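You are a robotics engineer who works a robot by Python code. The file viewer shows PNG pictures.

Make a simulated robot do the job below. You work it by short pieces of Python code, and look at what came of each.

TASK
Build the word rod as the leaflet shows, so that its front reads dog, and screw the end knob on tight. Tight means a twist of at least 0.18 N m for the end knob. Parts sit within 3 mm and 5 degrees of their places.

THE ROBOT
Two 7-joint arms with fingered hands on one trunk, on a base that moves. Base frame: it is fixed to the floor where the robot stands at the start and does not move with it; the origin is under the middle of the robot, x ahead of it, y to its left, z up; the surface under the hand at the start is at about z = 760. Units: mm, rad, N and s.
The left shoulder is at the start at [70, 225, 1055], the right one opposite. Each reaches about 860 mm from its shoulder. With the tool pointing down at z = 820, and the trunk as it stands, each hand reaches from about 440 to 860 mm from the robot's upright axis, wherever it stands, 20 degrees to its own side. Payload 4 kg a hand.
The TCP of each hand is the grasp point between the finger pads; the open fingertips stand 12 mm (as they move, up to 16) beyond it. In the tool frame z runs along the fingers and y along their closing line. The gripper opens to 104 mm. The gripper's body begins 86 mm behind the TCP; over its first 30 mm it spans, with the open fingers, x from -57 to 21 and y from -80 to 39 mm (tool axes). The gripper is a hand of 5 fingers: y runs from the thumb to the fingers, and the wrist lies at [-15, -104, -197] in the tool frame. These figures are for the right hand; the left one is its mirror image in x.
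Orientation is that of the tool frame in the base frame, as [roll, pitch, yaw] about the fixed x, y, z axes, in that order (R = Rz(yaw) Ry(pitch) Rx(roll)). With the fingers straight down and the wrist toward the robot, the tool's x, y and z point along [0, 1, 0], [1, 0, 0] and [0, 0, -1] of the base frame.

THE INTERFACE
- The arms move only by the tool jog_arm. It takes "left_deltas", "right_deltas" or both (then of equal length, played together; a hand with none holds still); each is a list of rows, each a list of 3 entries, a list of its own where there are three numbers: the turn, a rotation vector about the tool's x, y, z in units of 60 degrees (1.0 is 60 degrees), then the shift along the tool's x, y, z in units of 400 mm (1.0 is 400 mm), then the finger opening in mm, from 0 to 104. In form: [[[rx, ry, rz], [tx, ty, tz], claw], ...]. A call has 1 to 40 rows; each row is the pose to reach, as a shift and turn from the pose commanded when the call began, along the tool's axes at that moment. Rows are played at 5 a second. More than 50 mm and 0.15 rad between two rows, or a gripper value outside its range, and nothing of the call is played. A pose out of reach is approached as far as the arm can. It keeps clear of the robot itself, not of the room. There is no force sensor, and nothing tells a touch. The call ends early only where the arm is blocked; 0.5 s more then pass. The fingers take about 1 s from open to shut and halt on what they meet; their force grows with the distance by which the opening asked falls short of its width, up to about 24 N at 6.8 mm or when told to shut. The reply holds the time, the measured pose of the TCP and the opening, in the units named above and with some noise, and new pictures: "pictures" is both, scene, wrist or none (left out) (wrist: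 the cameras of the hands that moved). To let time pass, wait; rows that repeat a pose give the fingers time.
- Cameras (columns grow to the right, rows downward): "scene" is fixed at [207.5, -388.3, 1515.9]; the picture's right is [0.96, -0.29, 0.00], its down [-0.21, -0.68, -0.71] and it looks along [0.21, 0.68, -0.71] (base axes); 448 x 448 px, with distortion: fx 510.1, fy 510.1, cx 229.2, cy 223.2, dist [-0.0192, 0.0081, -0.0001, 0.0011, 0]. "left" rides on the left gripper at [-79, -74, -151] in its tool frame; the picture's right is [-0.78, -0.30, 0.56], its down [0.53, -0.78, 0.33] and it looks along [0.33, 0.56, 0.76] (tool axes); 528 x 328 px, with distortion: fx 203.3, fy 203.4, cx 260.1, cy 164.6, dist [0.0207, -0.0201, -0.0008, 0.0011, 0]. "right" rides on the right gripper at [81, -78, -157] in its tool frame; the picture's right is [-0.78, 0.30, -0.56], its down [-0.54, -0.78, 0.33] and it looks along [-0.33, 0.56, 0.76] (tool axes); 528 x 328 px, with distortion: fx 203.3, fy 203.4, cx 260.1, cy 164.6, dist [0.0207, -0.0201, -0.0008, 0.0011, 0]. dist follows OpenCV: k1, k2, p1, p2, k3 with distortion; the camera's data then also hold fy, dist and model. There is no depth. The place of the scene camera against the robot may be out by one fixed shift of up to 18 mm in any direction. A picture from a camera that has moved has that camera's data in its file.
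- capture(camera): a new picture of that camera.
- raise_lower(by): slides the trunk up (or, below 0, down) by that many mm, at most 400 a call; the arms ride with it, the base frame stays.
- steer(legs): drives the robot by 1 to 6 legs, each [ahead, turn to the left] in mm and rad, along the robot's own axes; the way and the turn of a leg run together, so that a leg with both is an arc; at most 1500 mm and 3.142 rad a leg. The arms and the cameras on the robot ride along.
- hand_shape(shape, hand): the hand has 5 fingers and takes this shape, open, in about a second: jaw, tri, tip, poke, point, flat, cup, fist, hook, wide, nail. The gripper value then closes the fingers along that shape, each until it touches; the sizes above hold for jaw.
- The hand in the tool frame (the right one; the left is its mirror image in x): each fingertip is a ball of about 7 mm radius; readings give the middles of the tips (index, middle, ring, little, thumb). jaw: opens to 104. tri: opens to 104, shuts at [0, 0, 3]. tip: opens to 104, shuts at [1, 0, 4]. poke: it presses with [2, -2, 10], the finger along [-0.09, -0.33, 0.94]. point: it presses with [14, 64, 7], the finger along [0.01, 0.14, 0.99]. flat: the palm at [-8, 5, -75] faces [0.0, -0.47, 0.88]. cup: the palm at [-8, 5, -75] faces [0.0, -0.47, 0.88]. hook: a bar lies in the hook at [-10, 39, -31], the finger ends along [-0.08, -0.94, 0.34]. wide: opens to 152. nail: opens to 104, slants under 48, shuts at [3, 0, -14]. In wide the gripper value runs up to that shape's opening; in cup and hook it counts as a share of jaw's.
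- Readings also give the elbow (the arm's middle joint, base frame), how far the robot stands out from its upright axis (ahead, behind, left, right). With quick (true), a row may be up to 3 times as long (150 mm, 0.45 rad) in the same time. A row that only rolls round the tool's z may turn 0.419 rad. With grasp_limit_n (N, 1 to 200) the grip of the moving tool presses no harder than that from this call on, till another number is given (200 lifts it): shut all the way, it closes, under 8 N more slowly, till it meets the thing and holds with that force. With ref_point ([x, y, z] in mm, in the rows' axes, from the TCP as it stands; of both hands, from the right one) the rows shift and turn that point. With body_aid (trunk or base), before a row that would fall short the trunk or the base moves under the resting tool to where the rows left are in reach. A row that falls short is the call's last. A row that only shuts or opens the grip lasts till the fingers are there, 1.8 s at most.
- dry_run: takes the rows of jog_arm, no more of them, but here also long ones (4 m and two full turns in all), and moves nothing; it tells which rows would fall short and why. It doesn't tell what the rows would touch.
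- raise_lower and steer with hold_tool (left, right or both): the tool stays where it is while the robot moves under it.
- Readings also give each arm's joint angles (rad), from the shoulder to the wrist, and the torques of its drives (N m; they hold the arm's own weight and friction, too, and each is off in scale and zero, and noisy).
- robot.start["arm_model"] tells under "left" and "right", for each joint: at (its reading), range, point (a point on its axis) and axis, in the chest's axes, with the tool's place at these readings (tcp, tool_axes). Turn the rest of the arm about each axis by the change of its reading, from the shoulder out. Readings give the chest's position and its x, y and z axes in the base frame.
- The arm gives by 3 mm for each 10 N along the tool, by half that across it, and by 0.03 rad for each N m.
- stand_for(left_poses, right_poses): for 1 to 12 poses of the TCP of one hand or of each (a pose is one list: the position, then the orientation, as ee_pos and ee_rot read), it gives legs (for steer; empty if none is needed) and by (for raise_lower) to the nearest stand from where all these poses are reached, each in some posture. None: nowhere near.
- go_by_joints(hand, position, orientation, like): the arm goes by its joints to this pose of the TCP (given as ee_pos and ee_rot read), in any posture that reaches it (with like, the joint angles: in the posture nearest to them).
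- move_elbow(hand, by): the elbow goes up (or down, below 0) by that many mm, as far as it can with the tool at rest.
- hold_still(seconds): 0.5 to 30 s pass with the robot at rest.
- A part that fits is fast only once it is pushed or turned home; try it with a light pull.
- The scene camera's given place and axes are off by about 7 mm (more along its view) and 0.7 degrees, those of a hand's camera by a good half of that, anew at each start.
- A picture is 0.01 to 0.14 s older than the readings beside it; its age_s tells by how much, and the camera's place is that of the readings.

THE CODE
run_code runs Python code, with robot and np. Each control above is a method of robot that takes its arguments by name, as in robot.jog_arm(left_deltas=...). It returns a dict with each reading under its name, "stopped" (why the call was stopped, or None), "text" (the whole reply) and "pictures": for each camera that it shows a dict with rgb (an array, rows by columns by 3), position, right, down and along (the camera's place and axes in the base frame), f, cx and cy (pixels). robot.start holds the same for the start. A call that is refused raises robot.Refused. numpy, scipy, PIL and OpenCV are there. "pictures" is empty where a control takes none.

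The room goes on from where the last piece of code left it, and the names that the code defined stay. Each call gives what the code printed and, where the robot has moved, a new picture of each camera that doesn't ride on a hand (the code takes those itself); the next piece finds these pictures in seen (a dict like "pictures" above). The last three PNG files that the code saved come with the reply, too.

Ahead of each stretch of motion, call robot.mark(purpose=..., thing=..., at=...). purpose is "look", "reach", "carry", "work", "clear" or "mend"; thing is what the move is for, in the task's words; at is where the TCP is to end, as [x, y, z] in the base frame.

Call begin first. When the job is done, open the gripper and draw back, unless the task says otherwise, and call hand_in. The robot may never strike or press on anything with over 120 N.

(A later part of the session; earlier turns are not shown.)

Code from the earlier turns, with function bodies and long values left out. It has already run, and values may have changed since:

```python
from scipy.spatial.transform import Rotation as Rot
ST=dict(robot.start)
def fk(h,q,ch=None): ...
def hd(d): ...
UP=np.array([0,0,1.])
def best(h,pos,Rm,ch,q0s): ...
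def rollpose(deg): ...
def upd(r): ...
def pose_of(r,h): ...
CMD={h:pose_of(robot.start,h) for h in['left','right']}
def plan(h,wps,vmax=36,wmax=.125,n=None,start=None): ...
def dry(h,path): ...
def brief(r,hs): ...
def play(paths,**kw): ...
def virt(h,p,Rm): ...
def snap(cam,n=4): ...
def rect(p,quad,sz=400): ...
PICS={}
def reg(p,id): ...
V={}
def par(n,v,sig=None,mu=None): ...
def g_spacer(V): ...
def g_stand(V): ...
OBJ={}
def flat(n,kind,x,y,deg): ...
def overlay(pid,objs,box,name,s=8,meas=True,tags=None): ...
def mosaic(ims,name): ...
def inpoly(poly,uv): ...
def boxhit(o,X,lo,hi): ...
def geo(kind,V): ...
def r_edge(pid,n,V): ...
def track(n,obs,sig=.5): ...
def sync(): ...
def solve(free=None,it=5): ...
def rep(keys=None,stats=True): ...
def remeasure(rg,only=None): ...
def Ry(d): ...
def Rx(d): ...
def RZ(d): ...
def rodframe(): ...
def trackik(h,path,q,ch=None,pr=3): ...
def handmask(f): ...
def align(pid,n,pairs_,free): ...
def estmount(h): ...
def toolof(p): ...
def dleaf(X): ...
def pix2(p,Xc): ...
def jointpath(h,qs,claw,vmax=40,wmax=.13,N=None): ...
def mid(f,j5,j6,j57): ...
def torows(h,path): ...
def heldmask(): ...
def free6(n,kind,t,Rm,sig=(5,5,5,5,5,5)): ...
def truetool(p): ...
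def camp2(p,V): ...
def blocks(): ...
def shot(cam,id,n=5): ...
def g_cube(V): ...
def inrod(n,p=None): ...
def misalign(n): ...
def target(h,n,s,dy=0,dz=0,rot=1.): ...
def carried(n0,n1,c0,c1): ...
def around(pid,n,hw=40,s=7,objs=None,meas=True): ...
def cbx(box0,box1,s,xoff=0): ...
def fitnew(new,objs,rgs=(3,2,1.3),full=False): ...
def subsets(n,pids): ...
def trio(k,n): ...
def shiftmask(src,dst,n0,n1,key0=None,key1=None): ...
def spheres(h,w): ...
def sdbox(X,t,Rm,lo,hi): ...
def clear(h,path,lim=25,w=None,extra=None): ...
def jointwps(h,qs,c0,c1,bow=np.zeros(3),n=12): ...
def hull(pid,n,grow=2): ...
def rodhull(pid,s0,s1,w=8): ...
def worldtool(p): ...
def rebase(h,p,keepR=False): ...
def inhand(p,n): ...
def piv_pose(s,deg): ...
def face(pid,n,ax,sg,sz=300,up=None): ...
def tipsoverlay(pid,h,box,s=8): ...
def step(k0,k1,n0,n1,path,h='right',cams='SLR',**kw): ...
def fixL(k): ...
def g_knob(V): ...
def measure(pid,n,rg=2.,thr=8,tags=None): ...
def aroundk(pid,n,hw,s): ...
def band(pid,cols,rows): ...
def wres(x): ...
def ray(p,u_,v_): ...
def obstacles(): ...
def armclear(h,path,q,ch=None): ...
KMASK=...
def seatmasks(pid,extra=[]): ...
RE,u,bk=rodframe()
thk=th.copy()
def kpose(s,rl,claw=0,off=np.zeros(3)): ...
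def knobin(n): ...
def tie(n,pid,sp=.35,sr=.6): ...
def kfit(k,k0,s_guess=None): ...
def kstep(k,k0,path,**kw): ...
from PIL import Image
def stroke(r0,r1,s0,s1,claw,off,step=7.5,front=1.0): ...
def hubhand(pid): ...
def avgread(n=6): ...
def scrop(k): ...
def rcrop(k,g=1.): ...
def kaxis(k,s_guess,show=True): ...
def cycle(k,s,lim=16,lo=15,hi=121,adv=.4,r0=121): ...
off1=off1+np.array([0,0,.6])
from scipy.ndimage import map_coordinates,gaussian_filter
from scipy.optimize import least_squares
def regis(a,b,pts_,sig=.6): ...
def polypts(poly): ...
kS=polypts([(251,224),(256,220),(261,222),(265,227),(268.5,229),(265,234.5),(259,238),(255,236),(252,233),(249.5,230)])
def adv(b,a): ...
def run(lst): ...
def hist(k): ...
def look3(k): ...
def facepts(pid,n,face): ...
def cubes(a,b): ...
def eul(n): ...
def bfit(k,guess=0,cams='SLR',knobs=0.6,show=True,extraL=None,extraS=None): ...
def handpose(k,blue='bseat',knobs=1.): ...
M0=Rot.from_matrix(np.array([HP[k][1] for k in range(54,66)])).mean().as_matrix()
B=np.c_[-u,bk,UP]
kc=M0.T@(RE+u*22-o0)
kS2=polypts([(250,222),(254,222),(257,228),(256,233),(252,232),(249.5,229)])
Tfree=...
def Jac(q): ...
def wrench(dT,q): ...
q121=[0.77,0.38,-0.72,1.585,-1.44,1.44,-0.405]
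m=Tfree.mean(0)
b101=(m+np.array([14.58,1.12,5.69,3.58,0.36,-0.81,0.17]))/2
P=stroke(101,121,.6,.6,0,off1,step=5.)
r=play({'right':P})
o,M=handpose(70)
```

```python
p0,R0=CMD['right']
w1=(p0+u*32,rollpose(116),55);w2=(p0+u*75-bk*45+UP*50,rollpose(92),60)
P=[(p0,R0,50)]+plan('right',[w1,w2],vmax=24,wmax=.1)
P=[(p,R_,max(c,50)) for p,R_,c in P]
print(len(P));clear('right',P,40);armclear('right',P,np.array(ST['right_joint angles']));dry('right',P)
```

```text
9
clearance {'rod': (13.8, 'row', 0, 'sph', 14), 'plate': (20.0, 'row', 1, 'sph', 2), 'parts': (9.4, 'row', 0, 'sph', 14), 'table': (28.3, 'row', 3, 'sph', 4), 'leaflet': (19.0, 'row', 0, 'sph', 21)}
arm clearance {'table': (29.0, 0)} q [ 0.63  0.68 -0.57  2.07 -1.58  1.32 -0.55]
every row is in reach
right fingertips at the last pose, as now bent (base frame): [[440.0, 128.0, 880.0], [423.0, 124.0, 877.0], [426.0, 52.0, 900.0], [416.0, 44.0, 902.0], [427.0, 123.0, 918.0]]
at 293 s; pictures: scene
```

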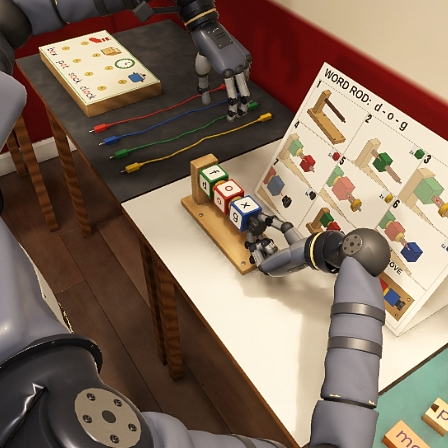

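```python
robot.mark(purpose='clear',thing='end knob',at=P[-1][0].round().tolist())
r=play({'right':P})
trio(71,None);cubes(67,71);cubes(52,71)
Image.fromarray(PICS['S71']['rgb'][150:260,185:295]).resize((880,880),Image.LANCZOS).save('a.png')
Image.fromarray(PICS['R71']['rgb']).resize((1056,656),Image.LANCZOS).save('b.png')
Image.fromarray(PICS['L71']['rgb'][95:255,270:390]).resize((720,960),Image.LANCZOS).save('c.png')
```

```text
t 295.7 stopped None
right [433.7 121.9 897.7] err [ 0.24 -0.51  2.75] deg [-0.1   0.1  -0.08] w 58.6 q [0.634, 0.668, -0.564, 2.066, -1.58, 1.333, -0.538] elb [365.3, -322.1, 855.4]
gseat [('Stop', [-0.02, 0.01]), ('Sfront', [0.01, 0.01]), ('Ltop', [-0.28, 0.76])]
rseat [('Stop', [-0.01, -0.0]), ('Sfront', [-0.01, 0.01]), ('Ltop', [-0.46, 0.79])]
bseat [('Stop', [0.06, 0.05]), ('Sfront', [0.07, 0.09]), ('Ltop', [-0.3, 0.85])]
gseat [('Stop', [-0.04, -0.0]), ('Sfront', [-0.04, 0.0]), ('Ltop', [-0.5, -0.03])]
rseat [('Stop', [-0.11, 0.04]), ('Sfront', [-0.18, 0.09]), ('Ltop', [-0.56, 0.02])]
bseat [('Stop', [-0.66, 2.4]), ('Sfront', [0.24, 3.01]), ('Ltop', [-0.24, 2.02])]
at 296 s; pictures: scene, a.png, b.png, c.png
```

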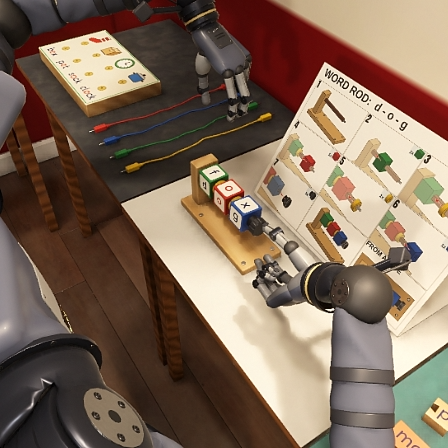

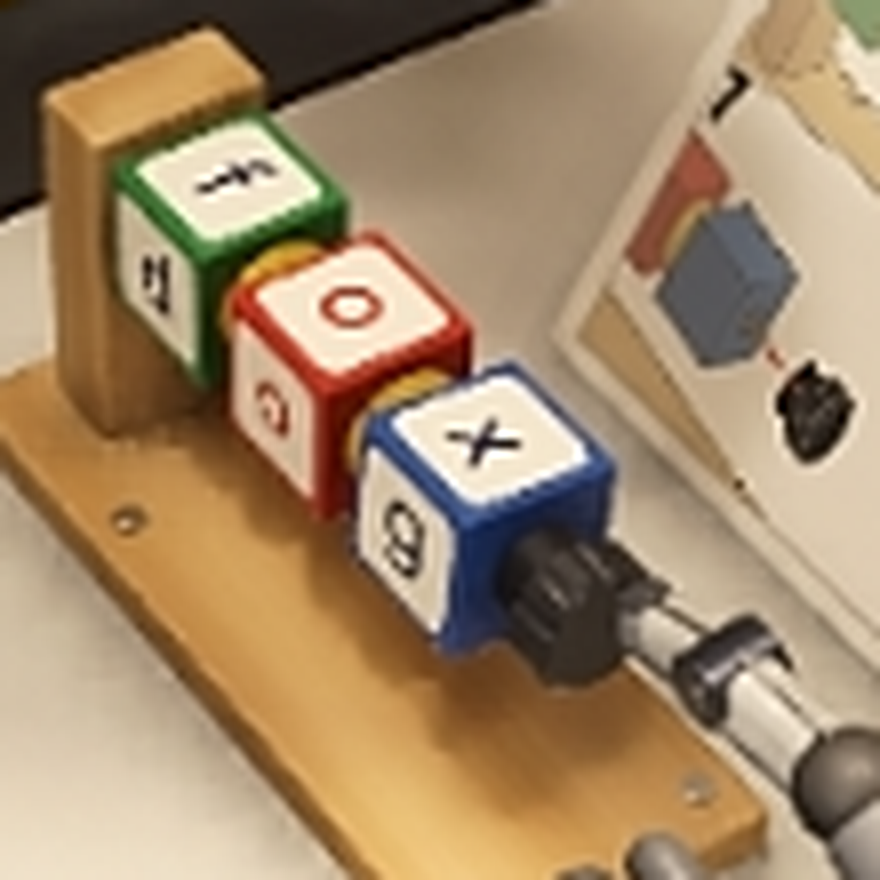

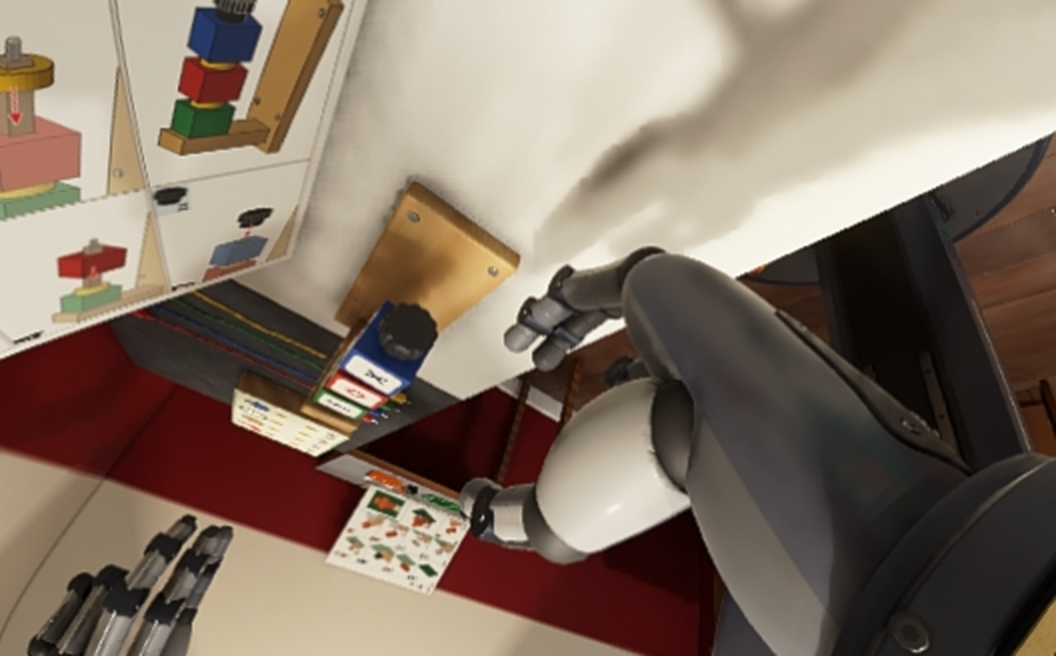

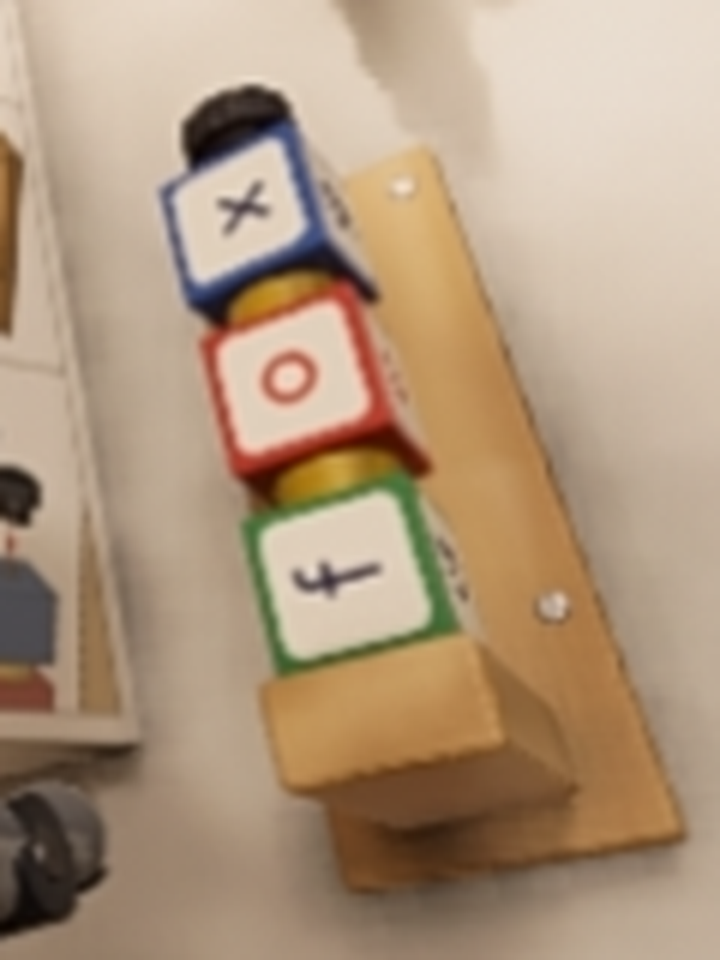

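```python
ts,Rs=OBJ['stand'][1](V,None)
def cubepts(n,faces,half=19.5,step=.8):
    t,Rm=OBJ[n][1](V,None);g=np.arange(-half,half+.01,step);I,J=np.meshgrid(g,g);I=I.ravel();J=J.ravel();out=[]
    for f in faces:
        nrm={'top':Rs[:,2],'front':-Rs[:,1],'back':Rs[:,1]}[f];a=Rs[:,0];b=np.cross(nrm,a)
        out.append(t+nrm*20.7+np.outer(I,a)+np.outer(J,b))
    return t,np.vstack(out)
def gimg(pid,sig): return np.stack([gaussian_filter(PICS[pid]['rgb'][...,c].astype(float),sig) for c in range(3)])
def samp(G,uv): return np.concatenate([map_coordinates(G[c],[uv[:,1],uv[:,0]],order=1) for c in range(3)])
def rigid(pairs,n='bseat',x0=(-4.5,0,0,-.3,.15,.45),sig=.7,free=(0,1,2,3,4,5)):
    D=[]
    for a,b,faces in pairs:
        for f in faces:
            t,X=cubepts(n,[f],19.);D.append((b,gimg(b,sig),X,samp(gimg(a,sig),pj(PICS[a],X,V))))
    x0=np.array(x0,float);free=list(free)
    def res(y):
        x=x0.copy();x[free]=y;Q=rv(Rs@np.radians(x[:3]));out=[]
        for b,G,X,ref in D:
            v=samp(G,pj(PICS[b],(X-t)@Q.T+t+Rs@x[3:],V));A=np.c_[v,np.ones_like(v)];c_=np.linalg.lstsq(A,ref,rcond=None)[0];out.append(A@c_-ref)
        return np.concatenate(out)
    s=least_squares(res,x0[free],loss='soft_l1',f_scale=6,diff_step=None,x_scale=1.,method='trf',jac='3-point');x=x0.copy();x[free]=s.x
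    return x.round(2),round(float(np.sqrt(np.mean(s.fun**2))),1)
print(rigid([('S52','S71',['top','front'])]))
print(rigid([('S52','S71',['top','front'])],free=(0,3,4,5)))
print(rigid([('S52','S67',['top','front'])],free=(0,3,4,5)))
print(rigid([('S52','S66',['top','front'])],x0=(-1,0,0,0,0,0),free=(0,3,4,5)))
print('red',rigid([('S52','S71',['top','front'])],n='rseat',x0=(0.01,0,0,0.01,0.01,0.01),free=(0,3,4,5)))
KM=KMASK
bfit(71,-4.3,extraS=[[(259,214),(300,230),(300,270),(259,240)]])
bfit(70,-4.3,show=False);bfit(65,0,show=False,knobs=1);bfit(60,0,show=False,knobs=2.4)
```

```text
(array([-4.43,  0.09, -0.06, -1.19,  1.09, -0.65]), 5.7)
(array([-4.48,  0.  ,  0.  , -1.15,  1.05, -0.62]), 5.7)
(array([-4.39,  0.  ,  0.  , -0.9 ,  0.82, -0.25]), 5.7)
(array([-1.23,  0.  ,  0.  , -1.32,  0.87, -1.2 ]), 4.7)
red (array([-0.33,  0.  ,  0.  , -0.68,  0.33, -0.6 ]), 2.1)
{'S71/b71': (93, 0.12), 'S71/rseat': (91, 0.19), 'S71/gseat': (90, 0.14), 'L71/b71': (63, 0.17), 'L71/rseat': (67, 0.16), 'L71/gseat': (58, 0.14), 'L71/stand': (45, 0.11), 'R71/b71': (48, 0.13), 'R71/rseat': (44, 0.16), 'R71/gseat': (41, 0.12), 'R71/stand': (107, 0.15)}
b71 (array([-19.96,   0.06,   0.08]), array([-4.05,  0.14, -0.09]))
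S71 [219, 182, 271, 234] 9
L71 [283, 104, 339, 160] 8
R71 [145, 137, 233, 225] 5
{'R70/stand': (107, 0.3), 'R70/rseat': (44, 0.16), 'R70/gseat': (43, 0.12), 'R70/b70': (47, 0.22), 'S70/b70': (93, 0.13), 'S70/rseat': (91, 0.18), 'S70/gseat': (90, 0.14), 'L70/b70': (63, 0.15), 'L70/rseat': (61, 0.14), 'L70/gseat': (59, 0.15), 'L70/stand': (45, 0.11)}
b70 (array([-19.98,   0.07,   0.08]), array([-4.25, -0.09, -0.07]))
{'R65/stand': (138, 0.13), 'R65/rseat': (44, 0.23), 'R65/gseat': (43, 0.13), 'R65/b65': (49, 0.17), 'S65/b65': (94, 0.13), 'S65/rseat': (91, 0.18), 'S65/gseat': (90, 0.13), 'L65/b65': (48, 0.11), 'L65/rseat': (64, 0.14), 'L65/gseat': (59, 0.16), 'L65/stand': (42, 0.11)}
b65 (array([-19.79,  -0.3 ,  -0.4 ]), array([ 0.49, -0.02,  0.11]))
{'R60/stand': (135, 0.2), 'R60/rseat': (44, 0.2), 'R60/gseat': (44, 0.1), 'R60/b60': (49, 0.23), 'S60/b60': (94, 0.13), 'S60/rseat': (91, 0.18), 'S60/gseat': (90, 0.13), 'L60/b60': (51, 0.14), 'L60/rseat': (65, 0.14), 'L60/gseat': (60, 0.13), 'L60/stand': (43, 0.12)}
b60 (array([-19.77,  -0.25,  -0.41]), array([ 0.53, -0.05,  0.11]))
at 296 s; pictures: a.png
```

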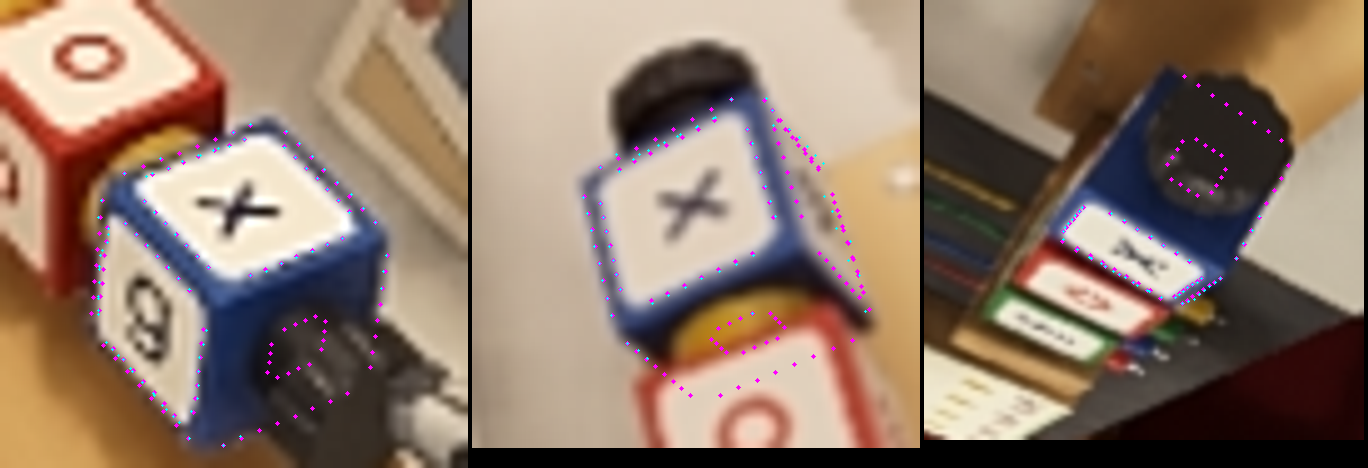

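```python
pid='S71';g=gimg(pid,0.01)
ss=np.arange(-160,35,.2);zz=np.arange(28,-28,-.2);S_,Z_=np.meshgrid(ss,zz)
X=ts+np.outer(S_.ravel(),Rs[:,0])+np.outer(Z_.ravel(),Rs[:,2])-Rs[:,1]*20.7
uv=pj(PICS[pid],X,V)
im=np.stack([map_coordinates(g[c],[uv[:,1],uv[:,0]],order=3).reshape(S_.shape) for c in range(3)],-1).clip(0,255).astype(np.uint8)
Image.fromarray(im).save('a.png')
a=PICS['S0']['rgb'];b=PICS['S71']['rgb'];d=np.abs(a.astype(int)-b.astype(int)).clip(0,85).astype(np.uint8)*3
mosaic([a,b,d],'b.png')
print(eul('b71'),eul('gseat'),eul('rseat'))
```

```text
(array([-19.96,   0.06,   0.08]), array([-4.05,  0.14, -0.09])) (array([-127.5 ,    0.34,   -0.35]), array([-0.03,  0.18, -0.06])) (array([-73.53,  -0.33,  -0.32]), array([ 0.15,  0.06, -0.35]))
at 296 s; pictures: a.png, b.png
```

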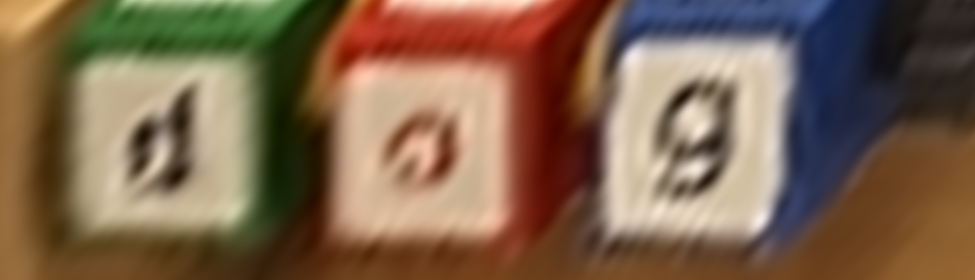

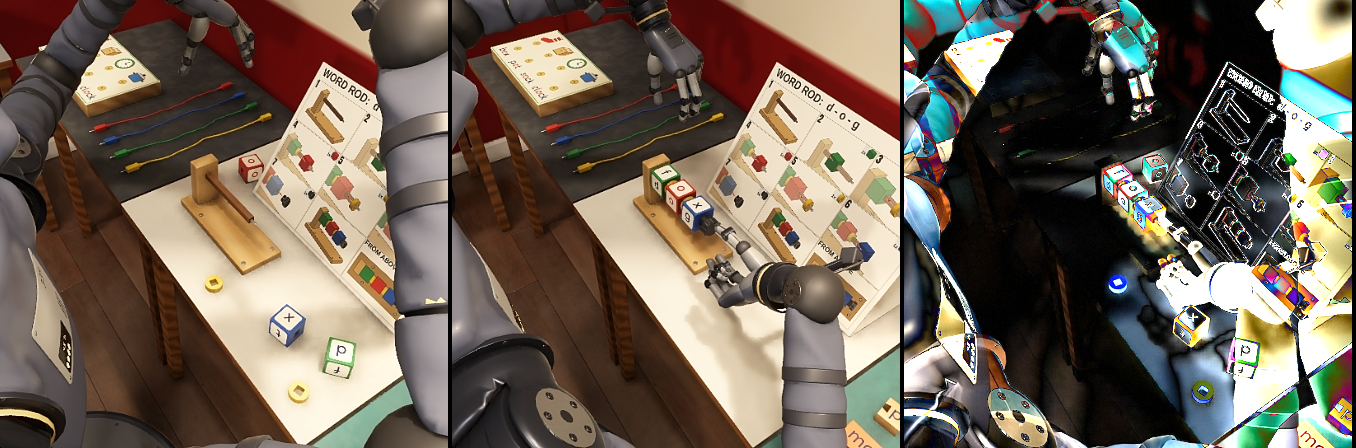

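```python
lp=polypts([(318,85),(345,85),(352,120),(325,130),(305,115)]);lp2=polypts([(280,150),(305,140),(312,165),(285,200),(265,185)])
prev=None
for pid in [k for k in PICS if k[0]=='S']:
    a1,e1=regis('S0',pid,lp,1.2);a2,e2=regis('S0',pid,lp2,1.2)
    cur=np.r_[a1,a2]
    if prev is None or np.abs(cur-prev).max()>.15: print(pid,a1.round(2),round(e1,1),a2.round(2),round(e2,1))
    prev=cur
print('last',cur.round(2),'mm per px',np.linalg.norm(np.array([600,350,900])-PICS['S0']['position'])/510)
```

```text
S0 [0. 0.] 0.0 [0. 0.] 0.0
S1 [-0.08 -0.21] 49.0 [0.03 0.03] 5.5
S2 [-0. -0.] 0.2 [-0.01 -0.01] 1.0
S6 [0. 0.] 0.5 [-0.12 -0.27] 21.4
S7 [0. 0.] 0.2 [0.1  0.08] 8.2
S11 [-0.04 -0.1 ] 36.8 [-5.66 -8.95] 45.3
S15 [-0. -0.] 0.2 [0.08 0.  ] 6.8
S25 [ 9.26 10.07] 40.9 [-2.71  2.42] 49.0
S26 [1.39 0.65] 34.6 [2.   1.65] 41.8
S27 [1.4  0.48] 37.1 [1.98 1.21] 36.4
S28 [1.31 0.43] 1.8 [1.35 0.35] 13.5
S37 [1.38 0.51] 6.8 [0.66 1.23] 46.1
S38 [1.34 0.45] 4.4 [-0.84 -7.73] 48.7
S39 [1.33 0.44] 3.5 [-17.38 -14.18] 48.6
S40 [1.31 0.42] 3.7 [  8.55 -15.86] 49.4
S41 [ 1.62 -0.79] 51.6 [-5.16 -6.21] 45.6
S42 [13.07 -8.1 ] 49.6 [ 1.25 -0.55] 40.0
S47 [1.3  0.41] 31.9 [-1.69  5.89] 47.0
S48 [1.32 0.44] 1.8 [1.52 0.46] 14.4
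last [1.32 0.44 1.53 0.48] mm per px 2.036268562303095
at 296 s; pictures: none, as the robot has not moved
```

Request:
hand_in()

```text
Handed in.
```

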